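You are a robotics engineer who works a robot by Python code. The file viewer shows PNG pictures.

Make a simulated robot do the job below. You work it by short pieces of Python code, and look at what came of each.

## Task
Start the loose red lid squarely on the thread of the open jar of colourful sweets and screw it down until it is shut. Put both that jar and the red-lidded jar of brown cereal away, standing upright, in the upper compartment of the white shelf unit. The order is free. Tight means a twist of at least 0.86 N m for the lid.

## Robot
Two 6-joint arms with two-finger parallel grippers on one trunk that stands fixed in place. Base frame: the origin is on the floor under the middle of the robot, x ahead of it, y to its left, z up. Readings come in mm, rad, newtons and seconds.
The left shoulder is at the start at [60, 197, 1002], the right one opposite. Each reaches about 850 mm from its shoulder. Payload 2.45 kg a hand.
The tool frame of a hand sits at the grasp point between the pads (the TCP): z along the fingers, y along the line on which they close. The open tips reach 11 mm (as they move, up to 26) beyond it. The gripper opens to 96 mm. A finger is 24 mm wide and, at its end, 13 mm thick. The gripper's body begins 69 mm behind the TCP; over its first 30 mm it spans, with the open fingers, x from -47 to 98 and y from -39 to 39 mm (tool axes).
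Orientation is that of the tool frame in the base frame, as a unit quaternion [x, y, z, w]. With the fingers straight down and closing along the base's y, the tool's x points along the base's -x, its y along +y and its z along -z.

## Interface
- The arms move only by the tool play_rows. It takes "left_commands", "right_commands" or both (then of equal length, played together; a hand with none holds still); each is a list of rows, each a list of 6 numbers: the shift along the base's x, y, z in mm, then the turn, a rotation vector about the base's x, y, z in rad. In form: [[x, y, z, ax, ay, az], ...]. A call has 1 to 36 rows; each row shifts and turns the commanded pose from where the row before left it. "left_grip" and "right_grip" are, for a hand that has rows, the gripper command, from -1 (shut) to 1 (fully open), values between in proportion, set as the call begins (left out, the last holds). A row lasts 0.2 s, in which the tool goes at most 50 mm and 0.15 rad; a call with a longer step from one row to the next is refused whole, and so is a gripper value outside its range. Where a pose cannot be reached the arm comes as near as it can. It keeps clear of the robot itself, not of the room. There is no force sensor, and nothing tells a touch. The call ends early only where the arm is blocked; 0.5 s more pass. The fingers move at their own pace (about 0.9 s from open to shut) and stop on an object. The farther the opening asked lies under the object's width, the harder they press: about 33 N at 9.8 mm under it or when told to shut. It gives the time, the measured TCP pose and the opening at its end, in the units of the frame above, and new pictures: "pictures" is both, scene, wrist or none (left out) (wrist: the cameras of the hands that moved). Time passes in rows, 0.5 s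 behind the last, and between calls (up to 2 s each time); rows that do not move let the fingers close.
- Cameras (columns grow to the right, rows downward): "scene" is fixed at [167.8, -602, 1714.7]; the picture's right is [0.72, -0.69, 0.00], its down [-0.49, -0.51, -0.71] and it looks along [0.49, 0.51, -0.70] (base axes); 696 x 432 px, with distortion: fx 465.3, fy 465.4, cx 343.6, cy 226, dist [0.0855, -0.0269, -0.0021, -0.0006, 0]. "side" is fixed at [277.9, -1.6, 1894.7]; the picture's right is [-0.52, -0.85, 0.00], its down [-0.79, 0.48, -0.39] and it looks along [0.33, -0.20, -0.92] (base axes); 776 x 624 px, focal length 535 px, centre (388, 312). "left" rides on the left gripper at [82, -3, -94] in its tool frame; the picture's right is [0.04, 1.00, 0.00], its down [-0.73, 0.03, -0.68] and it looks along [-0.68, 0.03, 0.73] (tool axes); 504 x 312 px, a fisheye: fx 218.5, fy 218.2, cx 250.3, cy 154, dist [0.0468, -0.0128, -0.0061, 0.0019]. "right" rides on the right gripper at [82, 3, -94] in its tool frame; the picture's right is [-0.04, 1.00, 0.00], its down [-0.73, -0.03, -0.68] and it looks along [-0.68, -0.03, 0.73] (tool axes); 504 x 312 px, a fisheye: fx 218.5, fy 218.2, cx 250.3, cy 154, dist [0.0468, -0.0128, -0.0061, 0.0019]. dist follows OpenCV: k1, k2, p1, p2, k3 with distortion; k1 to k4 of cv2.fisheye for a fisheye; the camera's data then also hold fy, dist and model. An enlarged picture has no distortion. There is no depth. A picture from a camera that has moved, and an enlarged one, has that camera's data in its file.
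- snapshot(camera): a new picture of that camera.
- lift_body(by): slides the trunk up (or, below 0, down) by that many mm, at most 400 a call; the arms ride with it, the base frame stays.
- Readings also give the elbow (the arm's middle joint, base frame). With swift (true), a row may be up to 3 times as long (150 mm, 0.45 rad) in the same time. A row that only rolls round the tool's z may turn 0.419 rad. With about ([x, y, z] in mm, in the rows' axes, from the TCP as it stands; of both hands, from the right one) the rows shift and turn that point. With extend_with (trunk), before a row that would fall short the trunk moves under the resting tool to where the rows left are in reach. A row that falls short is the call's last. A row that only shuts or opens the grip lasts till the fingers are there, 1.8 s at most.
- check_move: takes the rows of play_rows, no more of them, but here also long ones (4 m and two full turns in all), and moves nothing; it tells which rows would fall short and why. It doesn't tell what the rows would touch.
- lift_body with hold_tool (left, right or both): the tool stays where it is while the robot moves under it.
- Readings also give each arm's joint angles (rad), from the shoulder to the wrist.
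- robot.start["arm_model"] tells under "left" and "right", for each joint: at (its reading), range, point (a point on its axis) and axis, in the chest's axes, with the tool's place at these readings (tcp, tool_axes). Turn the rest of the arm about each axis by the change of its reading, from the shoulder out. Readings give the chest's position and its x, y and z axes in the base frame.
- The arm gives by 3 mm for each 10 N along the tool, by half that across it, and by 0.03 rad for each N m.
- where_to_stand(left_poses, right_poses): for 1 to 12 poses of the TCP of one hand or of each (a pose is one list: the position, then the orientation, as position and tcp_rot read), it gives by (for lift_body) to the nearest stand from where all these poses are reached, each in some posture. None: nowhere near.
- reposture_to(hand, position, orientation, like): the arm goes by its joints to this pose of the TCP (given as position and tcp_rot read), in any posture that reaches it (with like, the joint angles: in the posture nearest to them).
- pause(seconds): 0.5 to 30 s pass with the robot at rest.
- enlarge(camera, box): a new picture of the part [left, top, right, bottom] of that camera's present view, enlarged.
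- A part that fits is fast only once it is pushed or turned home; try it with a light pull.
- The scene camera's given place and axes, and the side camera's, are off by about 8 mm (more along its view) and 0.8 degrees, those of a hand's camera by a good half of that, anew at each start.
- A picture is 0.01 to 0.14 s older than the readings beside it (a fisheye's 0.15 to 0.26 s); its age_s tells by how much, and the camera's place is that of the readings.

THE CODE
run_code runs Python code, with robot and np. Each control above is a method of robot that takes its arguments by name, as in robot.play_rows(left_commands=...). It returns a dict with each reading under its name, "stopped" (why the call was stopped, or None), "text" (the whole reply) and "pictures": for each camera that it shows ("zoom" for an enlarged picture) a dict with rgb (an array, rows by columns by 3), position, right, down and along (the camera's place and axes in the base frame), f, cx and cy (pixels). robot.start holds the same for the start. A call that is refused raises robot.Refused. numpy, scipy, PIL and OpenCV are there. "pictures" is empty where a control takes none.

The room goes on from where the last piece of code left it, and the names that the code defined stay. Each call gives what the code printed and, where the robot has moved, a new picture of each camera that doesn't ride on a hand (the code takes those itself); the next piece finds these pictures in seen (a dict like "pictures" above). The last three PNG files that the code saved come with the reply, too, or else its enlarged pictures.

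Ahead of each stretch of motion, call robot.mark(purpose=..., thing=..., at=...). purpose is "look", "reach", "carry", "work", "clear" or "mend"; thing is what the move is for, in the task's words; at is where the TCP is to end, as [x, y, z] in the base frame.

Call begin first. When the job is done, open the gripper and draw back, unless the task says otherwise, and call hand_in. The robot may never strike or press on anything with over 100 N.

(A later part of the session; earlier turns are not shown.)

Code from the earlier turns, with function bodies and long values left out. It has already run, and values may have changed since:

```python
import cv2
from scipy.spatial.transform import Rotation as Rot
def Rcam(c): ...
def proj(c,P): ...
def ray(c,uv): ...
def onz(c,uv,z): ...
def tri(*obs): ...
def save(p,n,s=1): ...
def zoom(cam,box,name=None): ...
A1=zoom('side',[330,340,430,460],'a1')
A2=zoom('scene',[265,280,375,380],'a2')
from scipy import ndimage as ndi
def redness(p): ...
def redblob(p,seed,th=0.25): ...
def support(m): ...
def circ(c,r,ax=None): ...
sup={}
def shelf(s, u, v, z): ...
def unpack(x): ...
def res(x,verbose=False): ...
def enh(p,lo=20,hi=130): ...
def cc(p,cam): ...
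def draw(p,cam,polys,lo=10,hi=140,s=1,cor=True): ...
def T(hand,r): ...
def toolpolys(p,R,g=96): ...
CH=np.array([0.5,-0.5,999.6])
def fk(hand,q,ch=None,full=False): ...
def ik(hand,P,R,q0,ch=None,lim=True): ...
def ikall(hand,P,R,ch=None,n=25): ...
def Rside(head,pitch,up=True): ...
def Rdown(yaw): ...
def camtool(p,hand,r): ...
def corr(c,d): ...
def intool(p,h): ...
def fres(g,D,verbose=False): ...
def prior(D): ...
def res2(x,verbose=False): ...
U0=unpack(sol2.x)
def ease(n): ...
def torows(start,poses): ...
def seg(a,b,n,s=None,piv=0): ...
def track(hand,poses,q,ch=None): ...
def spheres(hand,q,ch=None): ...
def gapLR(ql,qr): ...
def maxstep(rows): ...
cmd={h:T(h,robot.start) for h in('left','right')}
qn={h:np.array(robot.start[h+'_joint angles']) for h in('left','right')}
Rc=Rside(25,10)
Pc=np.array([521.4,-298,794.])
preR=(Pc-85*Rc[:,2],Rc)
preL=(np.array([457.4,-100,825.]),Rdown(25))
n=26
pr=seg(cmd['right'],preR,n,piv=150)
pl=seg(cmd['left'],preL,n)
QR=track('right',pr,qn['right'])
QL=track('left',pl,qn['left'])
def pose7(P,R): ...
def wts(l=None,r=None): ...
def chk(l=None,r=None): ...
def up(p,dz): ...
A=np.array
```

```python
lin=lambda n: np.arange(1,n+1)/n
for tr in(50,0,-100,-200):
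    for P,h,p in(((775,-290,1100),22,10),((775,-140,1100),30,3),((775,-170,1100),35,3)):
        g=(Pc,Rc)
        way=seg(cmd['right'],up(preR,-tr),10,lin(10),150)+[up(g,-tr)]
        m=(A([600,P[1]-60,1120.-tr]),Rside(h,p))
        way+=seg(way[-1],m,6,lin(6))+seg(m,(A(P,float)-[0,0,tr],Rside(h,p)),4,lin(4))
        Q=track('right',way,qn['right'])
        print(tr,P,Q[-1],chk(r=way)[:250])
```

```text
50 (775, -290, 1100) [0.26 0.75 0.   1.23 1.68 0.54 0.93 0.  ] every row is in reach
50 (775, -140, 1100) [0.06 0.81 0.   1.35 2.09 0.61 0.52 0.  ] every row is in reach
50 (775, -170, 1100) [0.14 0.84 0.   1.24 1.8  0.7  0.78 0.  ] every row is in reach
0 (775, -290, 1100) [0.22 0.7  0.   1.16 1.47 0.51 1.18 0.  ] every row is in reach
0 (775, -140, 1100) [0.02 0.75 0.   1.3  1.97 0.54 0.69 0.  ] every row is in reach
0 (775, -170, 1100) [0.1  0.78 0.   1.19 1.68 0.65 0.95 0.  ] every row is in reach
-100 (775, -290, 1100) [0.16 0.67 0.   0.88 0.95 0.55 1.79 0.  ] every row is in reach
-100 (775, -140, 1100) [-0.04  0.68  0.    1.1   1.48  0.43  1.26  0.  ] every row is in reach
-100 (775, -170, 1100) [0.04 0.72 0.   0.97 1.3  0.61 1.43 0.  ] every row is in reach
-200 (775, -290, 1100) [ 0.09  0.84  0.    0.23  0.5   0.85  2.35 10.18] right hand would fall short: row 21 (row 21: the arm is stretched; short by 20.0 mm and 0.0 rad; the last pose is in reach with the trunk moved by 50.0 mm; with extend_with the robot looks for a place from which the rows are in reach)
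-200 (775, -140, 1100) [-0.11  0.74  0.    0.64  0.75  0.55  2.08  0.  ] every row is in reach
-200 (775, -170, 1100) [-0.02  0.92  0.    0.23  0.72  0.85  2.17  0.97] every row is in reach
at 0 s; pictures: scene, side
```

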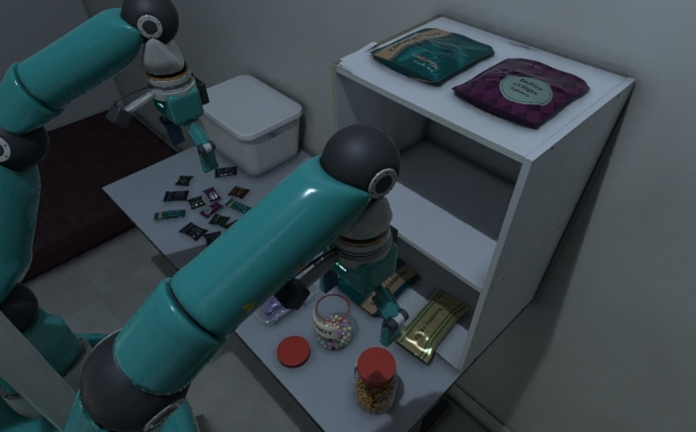

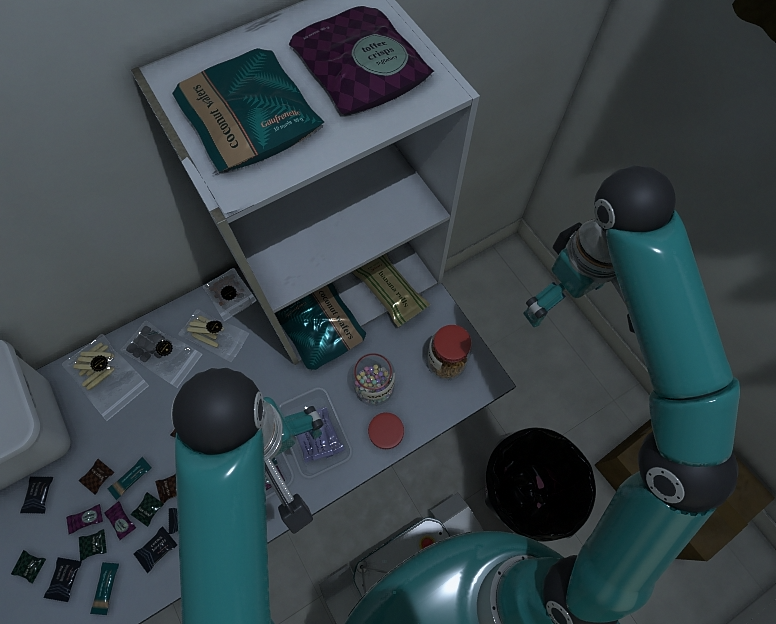

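```python
tr=-120; ch=CH+[0,0,tr]
for P in((457,-100,748),(461,-104,748),(465,-106,748),(457,-100,800),(457,-100,825),(445,-90,850),(445,-90,910),(440,-85,910),(450,-90,870),(450,-95,870)):
    way=seg(cmd['left'],(A(P,float)-[0,0,tr],Rdown(25)),4)
    print(P,track('left',way,qn['left'])[-1],chk(l=way)[:110])
for h in(45,55,65,75):
    way=seg(cmd['right'],up(preR,-tr),10,lin(10),150)
    way+=seg(way[-1],(A([557,-130,797.-tr]),Rside(h,5)),3,lin(3))
    way+=seg(way[-1],(A([445,-90,797.-tr]),Rside(h,5)),3,lin(3))
    Q=track('right',way,qn['right'])
    ql=ik('left',A([445,-90,860.-tr]),Rdown(25),QL[-1][:7])[0]
    print(h,Q[-4],Q[-1],chk(r=way)[:200],gapLR(ql,Q[-1]))
for P,h,p in(((775,-295,1105),22,10),((765,-300,1110),18,10),((775,-150,1100),30,5)):
    way=seg(cmd['right'],up(preR,-tr),10,lin(10),150)+[up((Pc,Rc),-tr)]
    m=(A([600,P[1]-60,1120.-tr]),Rside(h,p))
    way+=seg(way[-1],m,6,lin(6))+seg(m,(A(P,float)-[0,0,tr],Rside(h,p)),4,lin(4))
    Q=track('right',way,qn['right'])
    print(P,chk(r=way)[:250]); print(Q[10:])
```

```text
(457, -100, 748) [-0.66  0.93  0.    1.5  -0.33  0.97  1.32  0.  ] every row is in reach
(461, -104, 748) [-0.66  0.94  0.    1.47 -0.33  0.98  1.32  0.  ] left hand would fall short: row 4 (row 4: the arm would meet the robot's body; short by 8.0 mm and 0.017 rad; 
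(465, -106, 748) [-0.66  0.95  0.    1.44 -0.33  0.99  1.31  0.  ] left hand would fall short: row 4 (row 4: the arm would meet the robot's body; short by 11.0 mm and 0.017 rad;
(457, -100, 800) [-0.69  0.86  0.    1.43 -0.3   1.1   1.3   0.  ] every row is in reach
(457, -100, 825) [-0.7   0.83  0.    1.39 -0.29  1.16  1.29  0.  ] every row is in reach
(445, -90, 850) [-0.72  0.76  0.    1.43 -0.28  1.2   1.29  0.  ] every row is in reach
(445, -90, 910) [-0.74  0.73  0.    1.27 -0.26  1.38  1.26  0.  ] every row is in reach
(440, -85, 910) [-0.74  0.71  0.    1.31 -0.26  1.37  1.27  0.  ] every row is in reach
(450, -90, 870) [-0.72  0.76  0.    1.36 -0.27  1.27  1.27  0.  ] every row is in reach
(450, -95, 870) [-0.73  0.77  0.    1.34 -0.27  1.28  1.27  0.  ] every row is in reach
45 [0.3  0.7  0.   2.16 2.   1.11 0.01 0.  ] [ 0.3   0.66  0.    2.57  2.12  1.29 -0.33  4.3 ] right hand would fall short: row 16 (row 16: joint 3 at its end (1 is at the shoulder); short by 8.0 mm and 0.0 rad; the last pose is in reach with the trunk moved by 50.0 mm; with extend_with the rob (np.float64(24.704006140038473), (np.int64(1), np.int64(2)))
55 [0.33 0.73 0.   2.02 1.72 1.1  0.21 0.  ] [ 0.34  0.64  0.    2.47  1.88  1.19 -0.17  0.  ] every row is in reach (np.float64(23.3154503739852), (np.int64(1), np.int64(2)))
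65 [0.35 0.77 0.   1.86 1.47 1.16 0.4  0.  ] [0.36 0.64 0.   2.33 1.62 1.15 0.02 0.  ] every row is in reach (np.float64(23.017552412406843), (np.int64(1), np.int64(4)))
75 [0.35 0.83 0.   1.68 1.27 1.26 0.56 0.  ] [0.35 0.67 0.   2.19 1.38 1.18 0.21 0.  ] every row is in reach (np.float64(15.672299671160786), (np.int64(1), np.int64(4)))
(775, -295, 1105) every row is in reach
[[0.64 0.51 0.   2.27 2.01 1.08 0.01 0.  ]
 [0.59 0.37 0.   2.22 1.97 0.99 0.19 0.  ]
 [0.55 0.26 0.   2.15 1.89 0.89 0.4  0.  ]
 [0.5  0.17 0.   2.04 1.78 0.8  0.63 0.  ]
 [0.45 0.12 0.   1.9  1.62 0.73 0.89 0.  ]
 [0.41 0.1  0.   1.73 1.42 0.69 1.17 0.  ]
 [0.37 0.12 0.   1.53 1.2  0.69 1.48 0.  ]
 [0.3  0.23 0.   1.4  1.16 0.63 1.53 0.  ]
 [0.24 0.36 0.   1.25 1.09 0.59 1.62 0.  ]
 [0.19 0.51 0.   1.05 0.98 0.58 1.75 0.  ]
 [0.15 0.69 0.   0.75 0.81 0.62 1.95 0.  ]]
(765, -300, 1110) every row is in reach
[[0.64 0.51 0.   2.27 2.01 1.08 0.01 0.  ]
 [0.59 0.37 0.   2.23 1.98 0.99 0.18 0.  ]
 [0.54 0.25 0.   2.16 1.93 0.88 0.37 0.  ]
 [0.49 0.16 0.   2.06 1.83 0.78 0.59 0.  ]
 [0.44 0.11 0.   1.93 1.69 0.69 0.84 0.  ]
 [0.39 0.08 0.   1.77 1.48 0.63 1.13 0.  ]
 [0.35 0.09 0.   1.57 1.22 0.6  1.46 0.  ]
 [0.28 0.2  0.   1.46 1.18 0.54 1.52 0.  ]
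 [0.22 0.32 0.   1.31 1.11 0.5  1.61 0.  ]
 [0.18 0.45 0.   1.14 0.99 0.48 1.74 0.  ]
 [0.14 0.61 0.   0.9  0.82 0.5  1.94 0.  ]]
(775, -150, 1100) every row is in reach
[[ 0.64  0.51  0.    2.27  2.01  1.08  0.01  0.  ]
 [ 0.55  0.38  0.    2.26  2.02  1.    0.14  0.  ]
 [ 0.45  0.27  0.    2.22  2.    0.91  0.29  0.  ]
 [ 0.35  0.18  0.    2.15  1.96  0.8   0.45  0.  ]
 [ 0.26  0.12  0.    2.05  1.88  0.7   0.64  0.  ]
 [ 0.16  0.09  0.    1.92  1.75  0.6   0.86  0.  ]
 [ 0.08  0.09  0.    1.76  1.55  0.53  1.13  0.  ]
 [ 0.04  0.22  0.    1.62  1.55  0.49  1.15  0.  ]
 [ 0.    0.36  0.    1.46  1.5   0.46  1.21  0.  ]
 [-0.02  0.51  0.    1.26  1.38  0.44  1.34  0.  ]
 [-0.04  0.68  0.    1.    1.19  0.45  1.56  0.  ]]
at 0 s; pictures: scene, side
```

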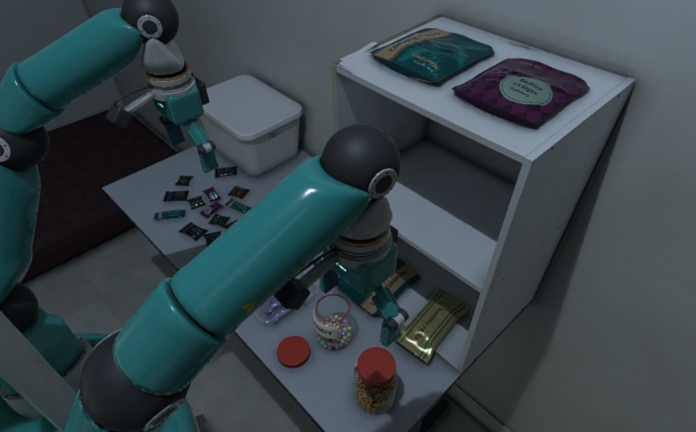

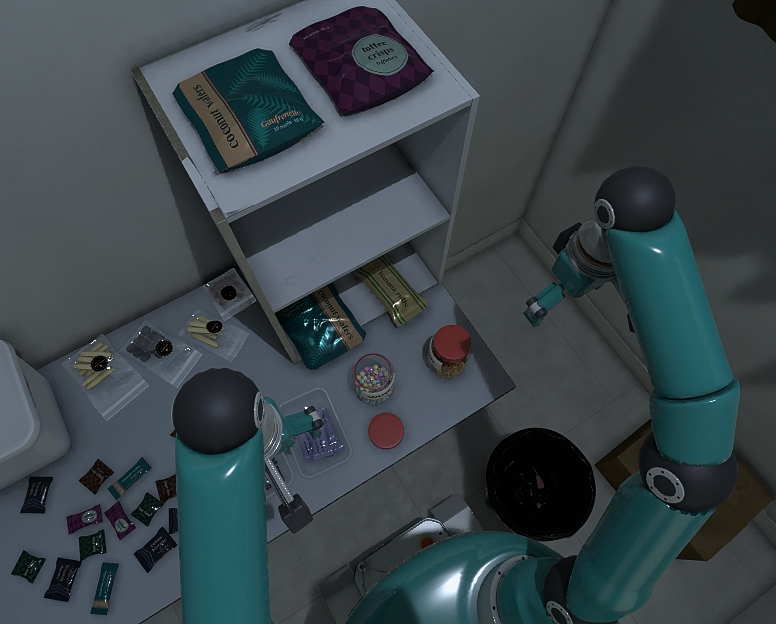

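```python
for tr in(-120,-135,-150,-165):
    out=[]
    for P in((458,-101,750),(459,-102,750),(460,-103,750),(462,-104,750),(457,-100,810),(445,-90,860),(445,-90,900),(442,-86,900),(448,-93,860)):
        way=seg(cmd['left'],(A(P,float)-[0,0,tr],Rdown(25)),4)
        out.append(chk(l=way).startswith('every'))
    print(tr,out)
```

```text
-120 [True, False, False, False, True, True, True, True, True]
-135 [True, False, False, False, True, True, True, True, True]
-150 [True, True, False, False, True, True, True, True, True]
-165 [True, True, True, False, True, True, True, True, True]
at 0 s; pictures: scene, side
```

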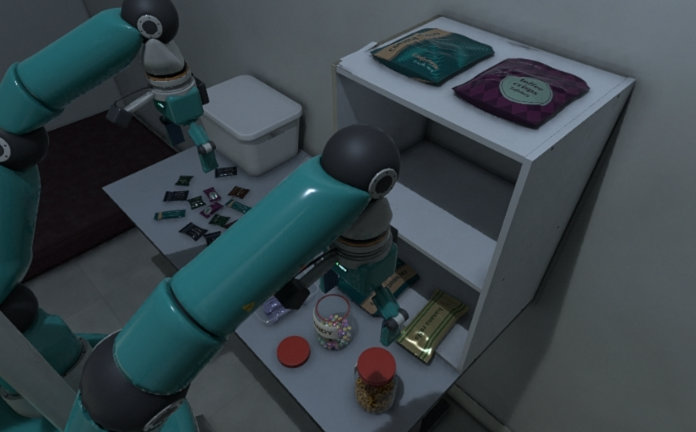

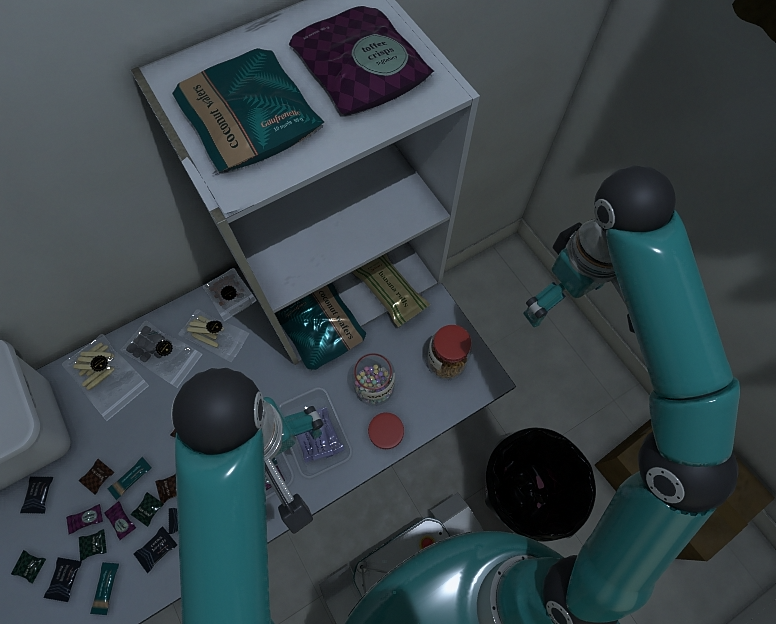

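```python
LOG=[]; PICS=[]
def upd(r):
    global last,CH
    last=r; LOG.append({k:v for k,v in r.items() if k not in('pictures',)})
    CH=np.array(r['chest position'],float) if 'chest position' in r else CH
    for h in('left','right'): qn[h]=np.array(r[h+'_joint angles'])
    print('t',r['time_s'],'stopped',r['stopped'],'chest',CH)
    for h in('left','right'):
        P,R=T(h,r); print(h,P,'err',(P-cmd[h][0]).round(1),'rot err',(Rot.from_matrix(R@cmd[h][1].T).as_rotvec()*1000).round(),'gap',r[h+'_finger_gap'],'q',qn[h])
def play(l=None,r=None,lg=None,rg=None,**kw):
    if l: kw['left_commands']=torows(cmd['left'],l)
    if r: kw['right_commands']=torows(cmd['right'],r)
    if lg is not None: kw['left_grip']=lg
    if rg is not None: kw['right_grip']=rg
    o=robot.play_rows(**kw)
    if l: cmd['left']=l[-1]
    if r: cmd['right']=r[-1]
    upd(o)
    if o['stopped']: print(o['text'])
    return o
def lift(by):
    o=robot.lift_body(by=by)
    for h in cmd: cmd[h]=up(cmd[h],by)
    upd(o); return o
robot.mark(purpose='reach',thing='jar of brown cereal and the loose red lid',at=[521,-298,794])
o=lift(-170); print(o['text'])
Rc=Rside(25,8); Pc=np.array([521.4,-298,795.]); preR=(Pc-80*Rc[:,2],Rc)
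preL=(np.array([456,-99,810.]),Rdown(27))
n=25
pr=seg(cmd['right'],preR,n,piv=120); pl=seg(cmd['left'],preL,n)
QR=track('right',pr,qn['right']); QL=track('left',pl,qn['left'])
for i in range(n):
    s=spheres('right',QR[i]); dj=(np.hypot(s[:,0]-521,s[:,1]-298*-1)-45-s[:,3])[s[:,2]-s[:,3]<865]
    print(pr[i][0].round(),QR[i],gapLR(QL[i],QR[i])[0].round(),dj.min().round() if len(dj) else None)
print(maxstep(torows(cmd['right'],pr)),chk(pl,pr))
```

```text
t 2.6 stopped None chest [ -0.    0.2 830.5]
left [ 432.4   74.  1059.7] err [ 0.8 -0.8  1.2] rot err [0. 0. 0.] gap 96.1 q [-0.63  0.5   0.    0.82 -0.31  2.01  0.52]
right [ 409.4 -358.1 1059.8] err [-0.4  0.4  0.1] rot err [0. 0. 0.] gap 96.1 q [-0.01  0.23  0.    0.88 -0.39  2.01 -0.16]
time_s: 2.6
left_position: [432.4, 74.0, 1059.7]
left_tcp_rot: [0.0, 1.0, -0.001, 0.0]
left_finger_gap: 96.1
left_joint angles: [-0.627, 0.499, 0.0, 0.824, -0.309, 2.009, 0.52]
left_elbow: [214.7, 185.3, 1130.0]
right_position: [409.4, -358.1, 1059.8]
right_tcp_rot: [0.0, 1.0, 0.0, 0.0]
right_finger_gap: 96.1
right_joint angles: [-0.01, 0.229, 0.0, 0.876, -0.387, 2.011, -0.162]
right_elbow: [171.0, -305.8, 1132.2]
trunk travel left (down, up): [-307.0, 283.0]
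chest position: [-0.0, 0.2, 830.5]
chest axes: [[1.0, -0.0002, -0.0004], [0.0002, 1.0, 0.0], [0.0004, 0.0, 1.0]]
[ 409. -358. 1058.] [-0.    0.23  0.    0.89 -0.38  2.   -0.15  0.  ] 277.0 None
[ 408. -355. 1053.] [ 0.01  0.22  0.    0.92 -0.34  1.99 -0.11  0.  ] 272.0 None
[ 405. -350. 1044.] [ 0.04  0.2   0.    0.97 -0.29  1.96 -0.05  0.  ] 264.0 None
[ 402. -343. 1032.] [ 0.07  0.17  0.    1.05 -0.22  1.92  0.03  0.  ] 254.0 None
[ 399. -334. 1018.] [ 0.11  0.14  0.    1.14 -0.12  1.87  0.12  0.  ] 242.0 None
[ 397. -324. 1004.] [ 0.16  0.12  0.    1.23 -0.03  1.8   0.21  0.  ] 227.0 None
[ 396. -315.  990.] [0.21 0.09 0.   1.32 0.07 1.73 0.28 0.  ] 213.0 None
[ 396. -307.  977.] [0.26 0.07 0.   1.41 0.16 1.66 0.34 0.  ] 200.0 None
[ 397. -299.  964.] [0.31 0.05 0.   1.5  0.25 1.59 0.38 0.  ] 190.0 None
[ 399. -293.  953.] [0.36 0.04 0.   1.58 0.34 1.52 0.42 0.  ] 181.0 None
[ 402. -288.  942.] [0.41 0.03 0.   1.66 0.44 1.46 0.44 0.  ] 174.0 None
[ 405. -284.  931.] [0.46 0.02 0.   1.74 0.53 1.39 0.46 0.  ] 168.0 None
[ 410. -281.  920.] [0.51 0.02 0.   1.82 0.63 1.33 0.46 0.  ] 165.0 None
[ 414. -281.  910.] [0.55 0.02 0.   1.89 0.74 1.28 0.46 0.  ] 163.0 91.0
[ 419. -281.  900.] [0.6  0.03 0.   1.97 0.84 1.23 0.45 0.  ] 163.0 87.0
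[ 425. -283.  889.] [0.64 0.04 0.   2.04 0.95 1.19 0.43 0.  ] 159.0 82.0
[ 430. -287.  878.] [0.68 0.05 0.   2.1  1.07 1.16 0.4  0.  ] 146.0 62.0
[ 435. -292.  867.] [0.71 0.08 0.   2.16 1.19 1.13 0.36 0.  ] 135.0 65.0
[ 439. -299.  855.] [0.75 0.11 0.   2.22 1.32 1.12 0.32 0.  ] 126.0 -6.0
[ 443. -307.  842.] [0.78 0.14 0.   2.28 1.44 1.11 0.28 0.  ] 118.0 3.0
[ 446. -315.  830.] [0.8  0.18 0.   2.32 1.56 1.12 0.24 0.  ] 113.0 13.0
[ 448. -322.  820.] [0.82 0.21 0.   2.35 1.65 1.13 0.22 0.  ] 110.0 21.0
[ 449. -327.  812.] [0.83 0.23 0.   2.37 1.71 1.14 0.2  0.  ] 109.0 28.0
[ 449. -330.  808.] [0.83 0.25 0.   2.39 1.75 1.15 0.19 0.  ] 109.0 32.0
[ 450. -331.  806.] [0.84 0.25 0.   2.39 1.76 1.15 0.18 0.  ] 108.0 33.0
(np.float64(17.760179456153566), np.float64(0.14067119748842544)) every row is in reach
at 3 s; pictures: scene, side
```

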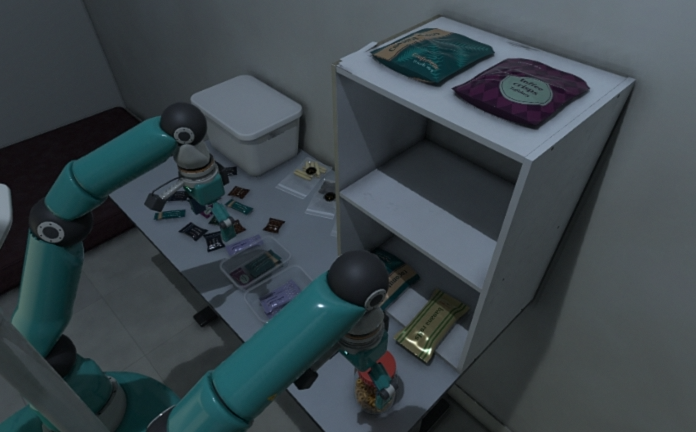

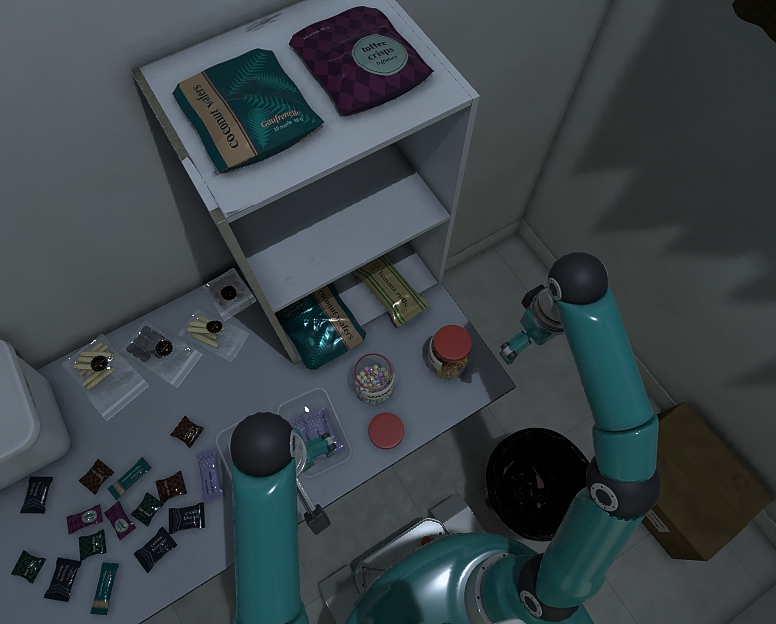

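```python
def snap(cam,name=None,s=2):
    p=robot.snapshot(camera=cam)['pictures'][cam]
    if name: save(enh(p,0,170),name,s)
    return p
R3=zoom('right',[200,0,440,140],'r3'); L3=zoom('left',[40,0,260,150],'l3')
print(camtool(R3,'right',last)[0],camtool(L3,'left',last)[0])
preR=(Pc-88*Rc[:,2],Rc)
s=ease(n); pr=seg(cmd['right'],preR,n,piv=60)
pr=[(P+A([-22,0,8])*np.sin(np.pi*t**2),R) for (P,R),t in zip(pr,s)]
QR=track('right',pr,qn['right'])
for i in range(n):
    sp=spheres('right',QR[i]); dj=np.hypot(np.maximum(np.hypot(sp[:,0]-521,sp[:,1]+298)-45,0),np.maximum(sp[:,2]-860,0))-sp[:,3]
    print(pr[i][0].round(),QR[i],gapLR(QL[i],QR[i])[0].round(),dj.min().round())
print(maxstep(torows(cmd['right'],pr)),chk(pl,pr))
```

```text
[ 82.1   4.  -93.3] [ 80.4   -2.59 -92.7 ]
[ 410. -358. 1058.] [-0.    0.23  0.    0.88 -0.38  2.01 -0.15  0.  ] 277.0 191.0
[ 409. -356. 1054.] [ 0.02  0.23  0.    0.9  -0.35  2.   -0.12  0.  ] 274.0 188.0
[ 408. -354. 1046.] [ 0.04  0.22  0.    0.93 -0.29  1.98 -0.06  0.  ] 268.0 183.0
[ 406. -350. 1036.] [ 0.08  0.2   0.    0.98 -0.22  1.95  0.01  0.  ] 261.0 176.0
[ 405. -345. 1024.] [ 0.13  0.18  0.    1.05 -0.13  1.91  0.09  0.  ] 252.0 167.0
[ 403. -340. 1010.] [ 0.19  0.16  0.    1.13 -0.03  1.86  0.17  0.  ] 241.0 157.0
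[ 402. -335.  998.] [0.25 0.14 0.   1.21 0.07 1.8  0.24 0.  ] 231.0 147.0
[ 401. -330.  986.] [0.31 0.12 0.   1.3  0.16 1.74 0.3  0.  ] 222.0 137.0
[ 400. -326.  974.] [0.37 0.09 0.   1.38 0.25 1.68 0.35 0.  ] 215.0 128.0
[ 400. -322.  963.] [0.43 0.07 0.   1.47 0.34 1.62 0.38 0.  ] 209.0 118.0
[ 399. -319.  952.] [0.48 0.06 0.   1.56 0.43 1.56 0.41 0.  ] 204.0 108.0
[ 399. -316.  941.] [0.54 0.04 0.   1.65 0.53 1.5  0.43 0.  ] 201.0 98.0
[ 400. -315.  930.] [0.6  0.03 0.   1.74 0.62 1.44 0.44 0.  ] 198.0 87.0
[ 400. -314.  920.] [0.65 0.02 0.   1.82 0.71 1.39 0.44 0.  ] 197.0 76.0
[ 402. -313.  909.] [0.7  0.02 0.   1.91 0.81 1.35 0.43 0.  ] 196.0 65.0
[ 404. -314.  897.] [0.74 0.02 0.   1.99 0.91 1.3  0.42 0.  ] 194.0 54.0
[ 407. -315.  886.] [0.78 0.03 0.   2.07 1.01 1.26 0.4  0.  ] 181.0 43.0
[ 411. -318.  873.] [0.82 0.05 0.   2.14 1.12 1.23 0.38 0.  ] 168.0 33.0
[ 416. -320.  860.] [0.84 0.07 0.   2.21 1.24 1.2  0.35 0.  ] 155.0 28.0
[ 423. -324.  846.] [0.86 0.11 0.   2.27 1.37 1.17 0.31 0.  ] 142.0 29.0
[ 429. -327.  833.] [0.87 0.15 0.   2.32 1.49 1.16 0.27 0.  ] 131.0 33.0
[ 435. -331.  822.] [0.87 0.19 0.   2.36 1.6  1.16 0.23 0.  ] 123.0 36.0
[ 439. -333.  814.] [0.87 0.21 0.   2.38 1.67 1.16 0.21 0.  ] 118.0 38.0
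[ 442. -334.  809.] [0.86 0.23 0.   2.39 1.72 1.16 0.2  0.  ] 115.0 39.0
[ 442. -335.  807.] [0.86 0.24 0.   2.4  1.73 1.16 0.19 0.  ] 114.0 40.0
(np.float64(15.806454890357166), np.float64(0.14067119748842544)) every row is in reach
at 3 s; pictures: scene, side, r3.png, l3.png
```

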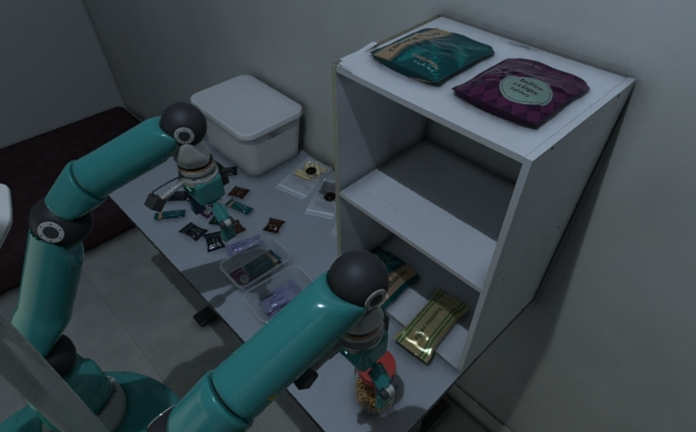

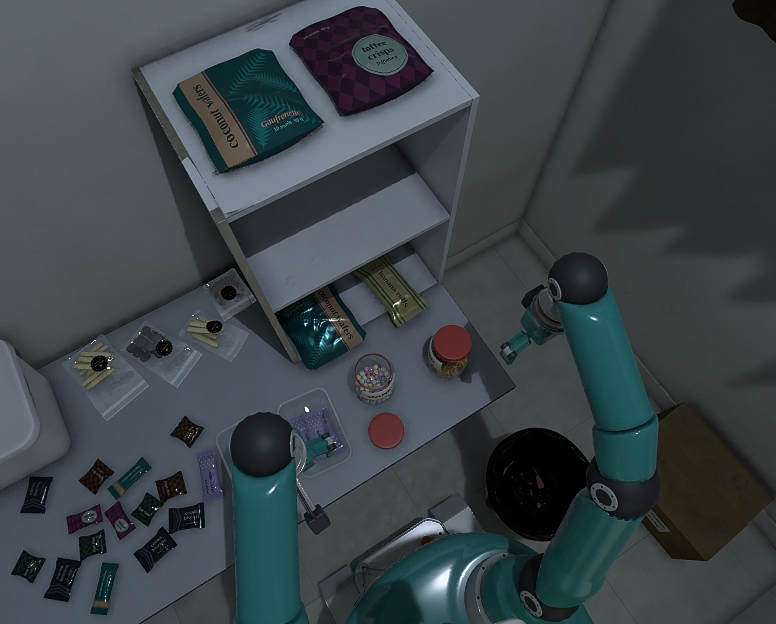

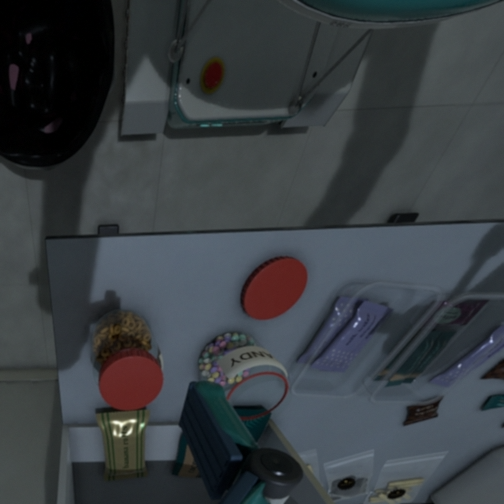

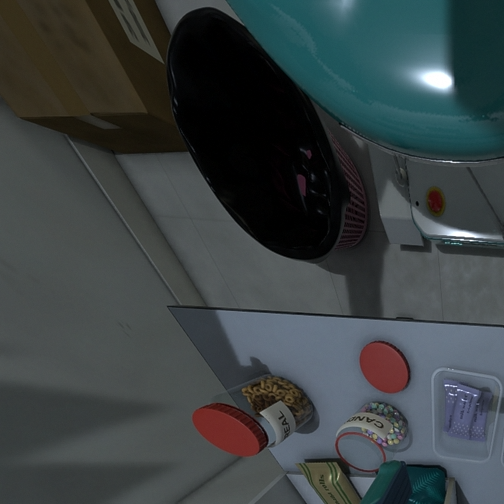

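```python
R3=zoom('right',[255,25,400,135]); L3=zoom('left',[65,15,195,110])
st3=last
robot.mark(purpose='reach',thing='jar of brown cereal (right hand) and the loose red lid (left hand)',at=[521,-298,795])
o=play(pl,pr)
R4=snap('right','r4'); L4=snap('left','l4'); st4=last
print(camtool(R4,'right',last)[0],camtool(L4,'left',last)[0])
```

```text
t 8.8 stopped None chest [  0.1   0.1 830.5]
left [456.6 -99.  814.3] err [ 0.6 -0.   4.3] rot err [ 0. -2. -3.] gap 96.1 q [-0.72  0.8   0.    1.32 -0.27  1.27  1.3 ]
right [ 440.5 -335.   806.7] err [-1.9 -0.2 -0.5] rot err [-2. -1. -3.] gap 96.1 q [0.86 0.23 0.   2.41 1.74 1.16 0.19]
[ 83.26   2.82 -92.23] [ 81.77  -3.43 -91.96]
at 9 s; pictures: scene, side, r4.png, l4.png
```

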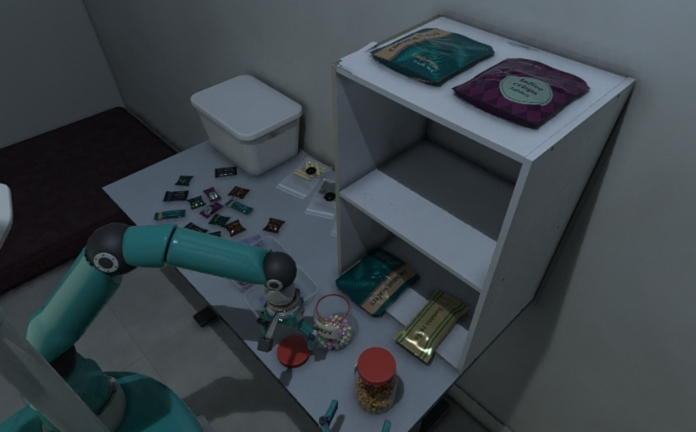

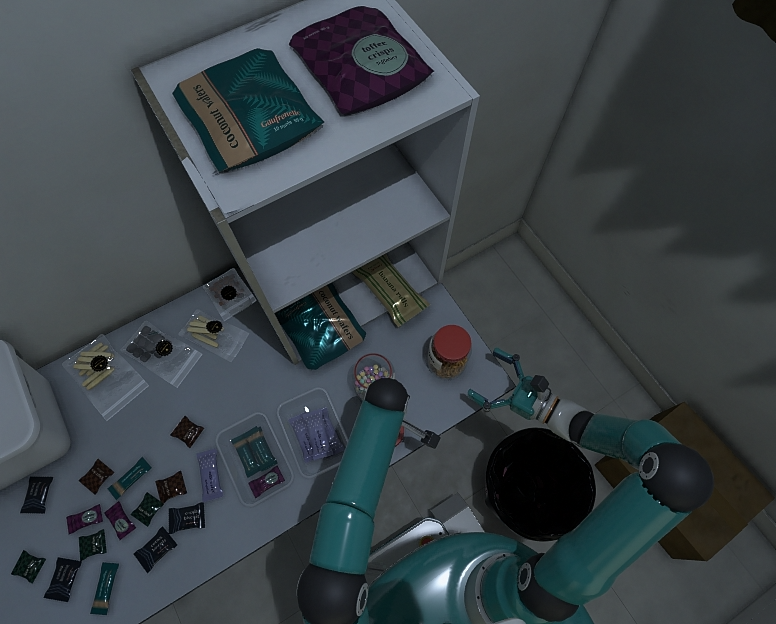

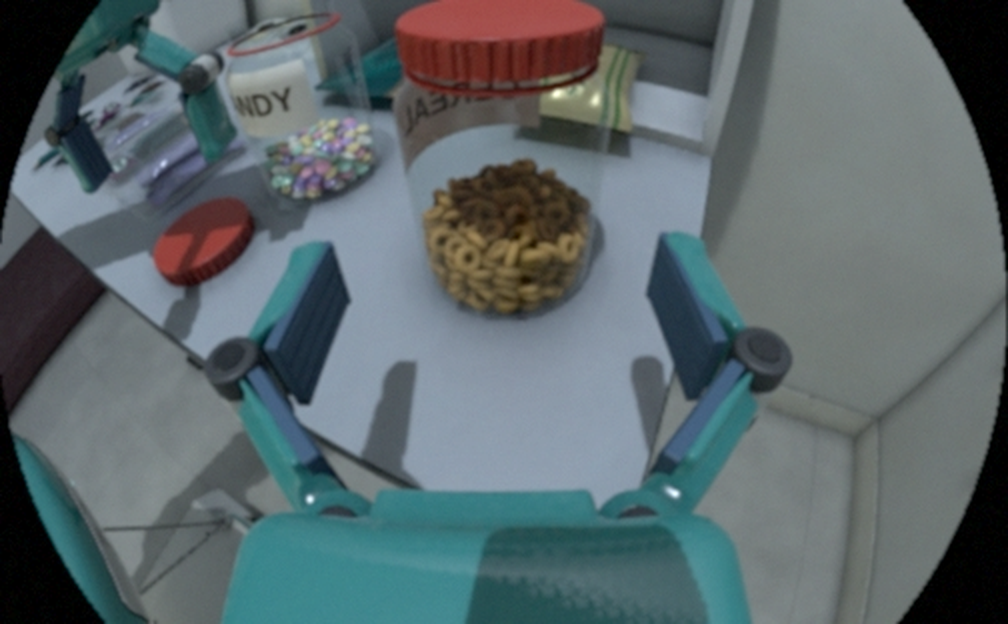

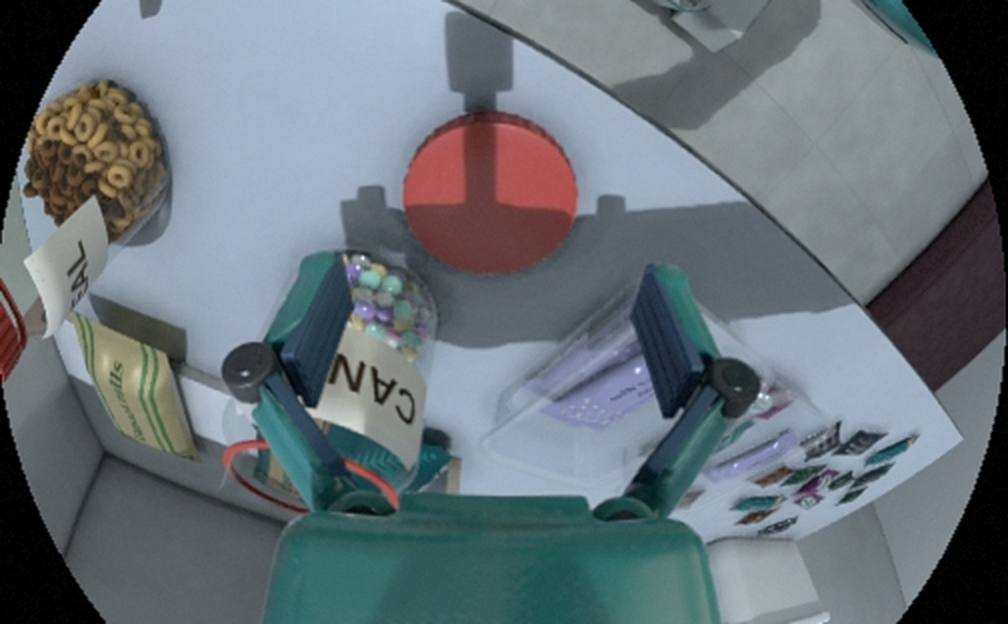

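```python
R4a=zoom('right',[100,0,200,100]); R4b=zoom('right',[180,0,330,165]); R4c=zoom('right',[60,85,140,155])
L4a=zoom('left',[190,45,300,150]); L4b=zoom('left',[100,200,220,280])
save(enh(R4a,10,160),'r4a',2); save(enh(R4b,10,160),'r4b',2); save(np.hstack([enh(R4c,10,160),enh(L4a,10,160)]),'r4c',1.5)
```

```text
at 9 s; pictures: r4a.png, r4b.png, r4c.png
```

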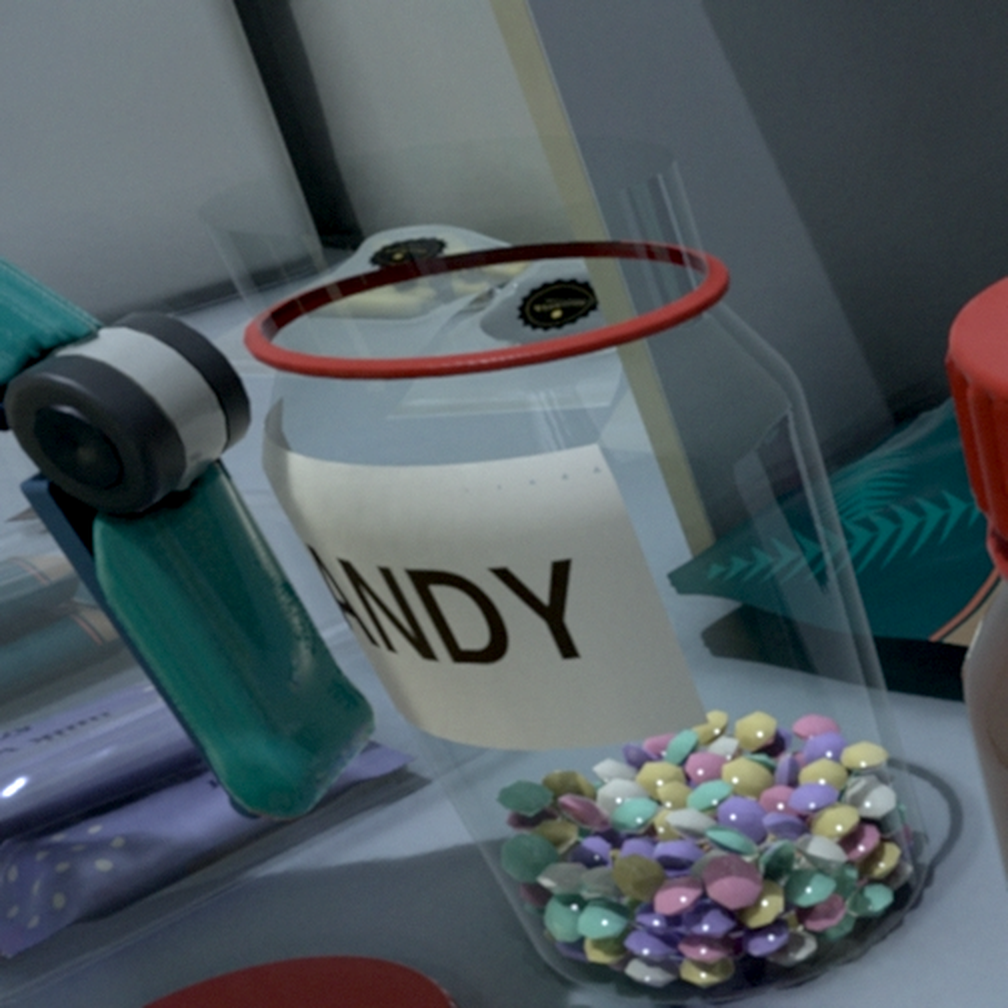

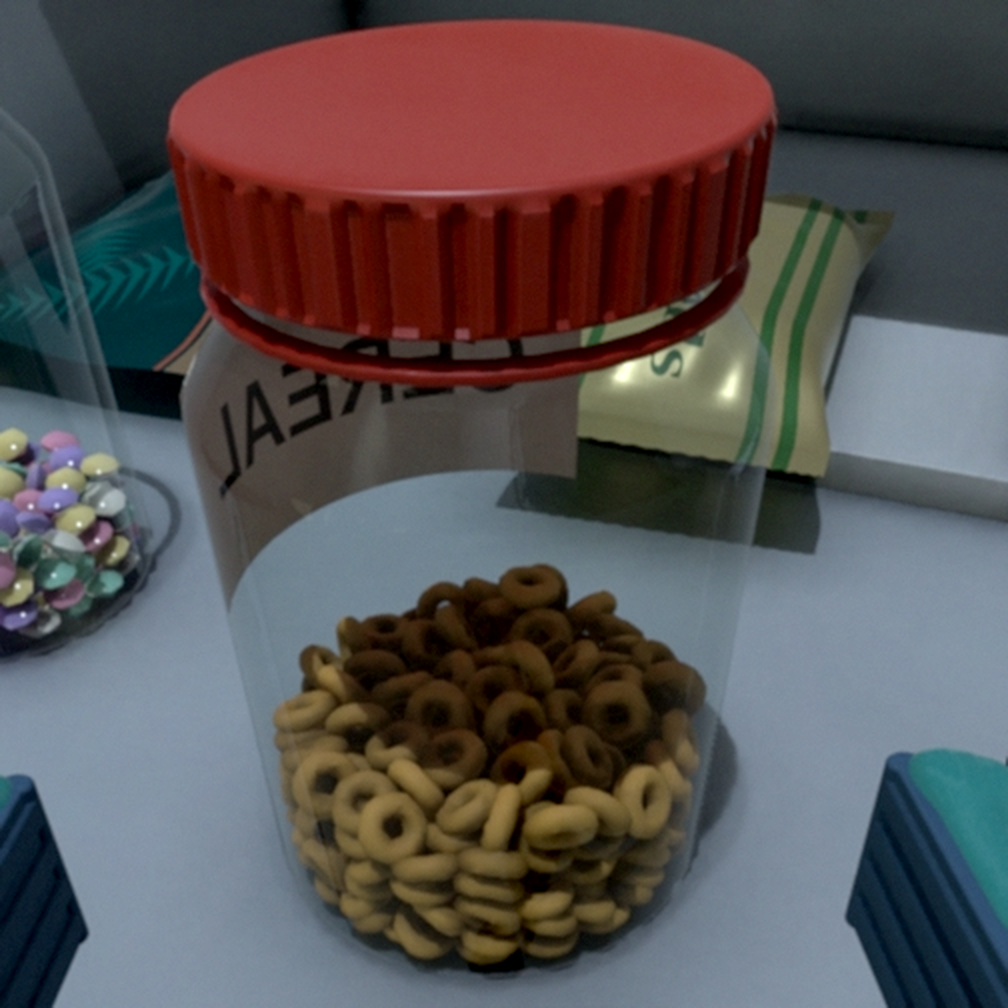

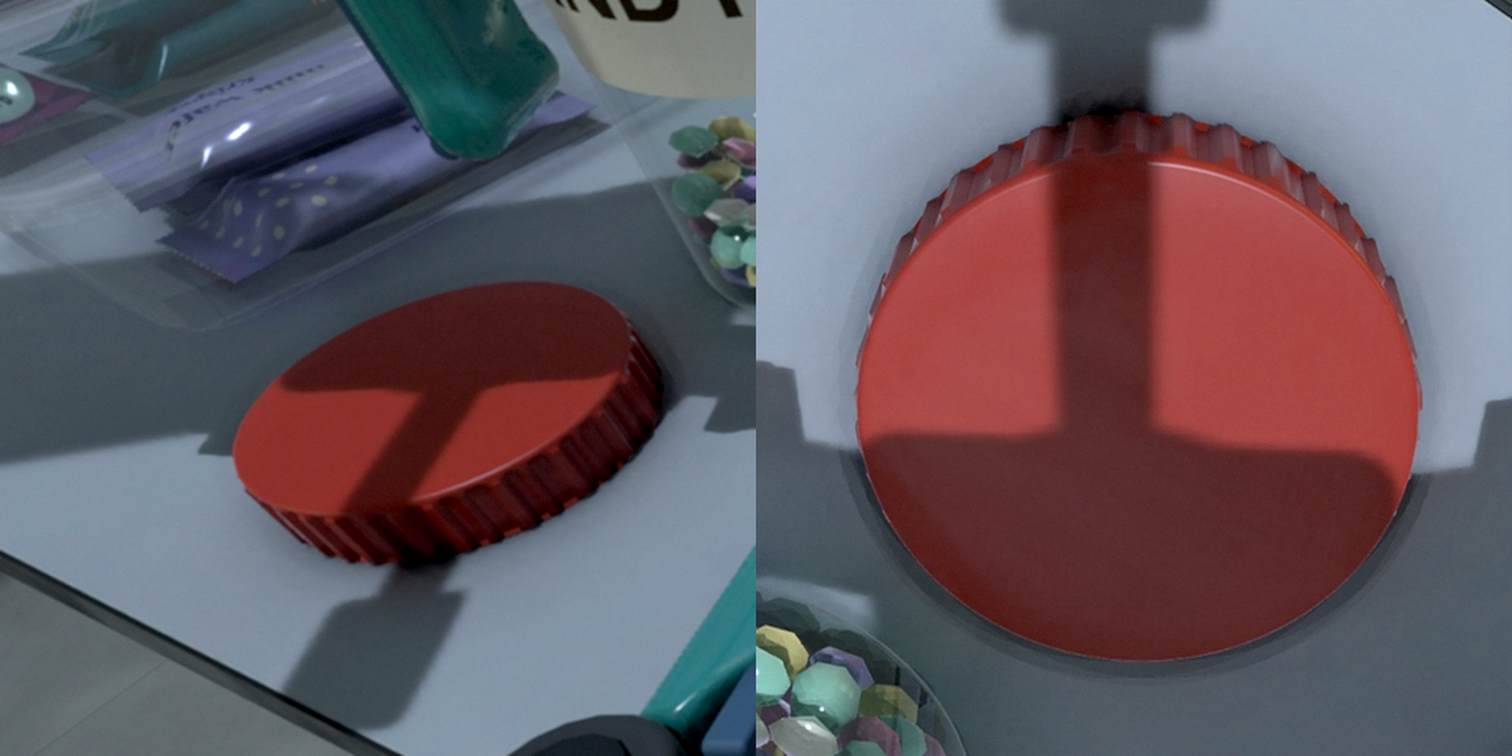

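```python
def sup_sub(p,seed,th=0.22,k=3):
    # sub-pixel support of a red blob
    m=redblob(p,seed,th); return support(m),m
OBS=[]  # (obj,cam,stop,pic,support,weights)
for (k,cam),(p,sv) in sup.items(): OBS.append([k,cam,0,p,sv,np.ones(24)])
ims=[]
def addobs(k,cam,stop,p,seed,th=0.22,w=None,show=True):
    sv,m=sup_sub(p,seed,th); OBS.append([k,cam,stop,p,sv,np.ones(24) if w is None else w])
    ys,xs=np.nonzero(m); v=(p['rgb']*1.5).clip(0,255).astype(np.uint8); v[m^ndi.binary_erosion(m)]=[0,255,0]
    v=v[max(ys.min()-10,0):ys.max()+10,max(xs.min()-10,0):xs.max()+10]; ims.append(cv2.resize(v,(300,300)))
def seedof(p,cam,P): return proj(cc(p,cam),P)[0]
for cam,p in(('right',R3),('left',L3)):
    addobs('lid',cam,3,p,seedof(p,cam,U0['lid'][:3])); addobs('cer',cam,3,p,seedof(p,cam,U0['cer'][:3]))
addobs('rim','left',3,L3,seedof(L3,'left',U0['rim'][:3]+[37,0,0]),0.17)
addobs('rim','right',4,R4a,(200,185),0.2); addobs('cer','right',4,R4b,(240,50)); addobs('lid','right',4,R4c,(280,270)); addobs('lid','left',4,L4a,(250,250),0.2)
save(np.vstack([np.hstack(ims[i*3:i*3+3]) for i in range(3)]),'m')
```

```text
at 9 s; pictures: m.png
```

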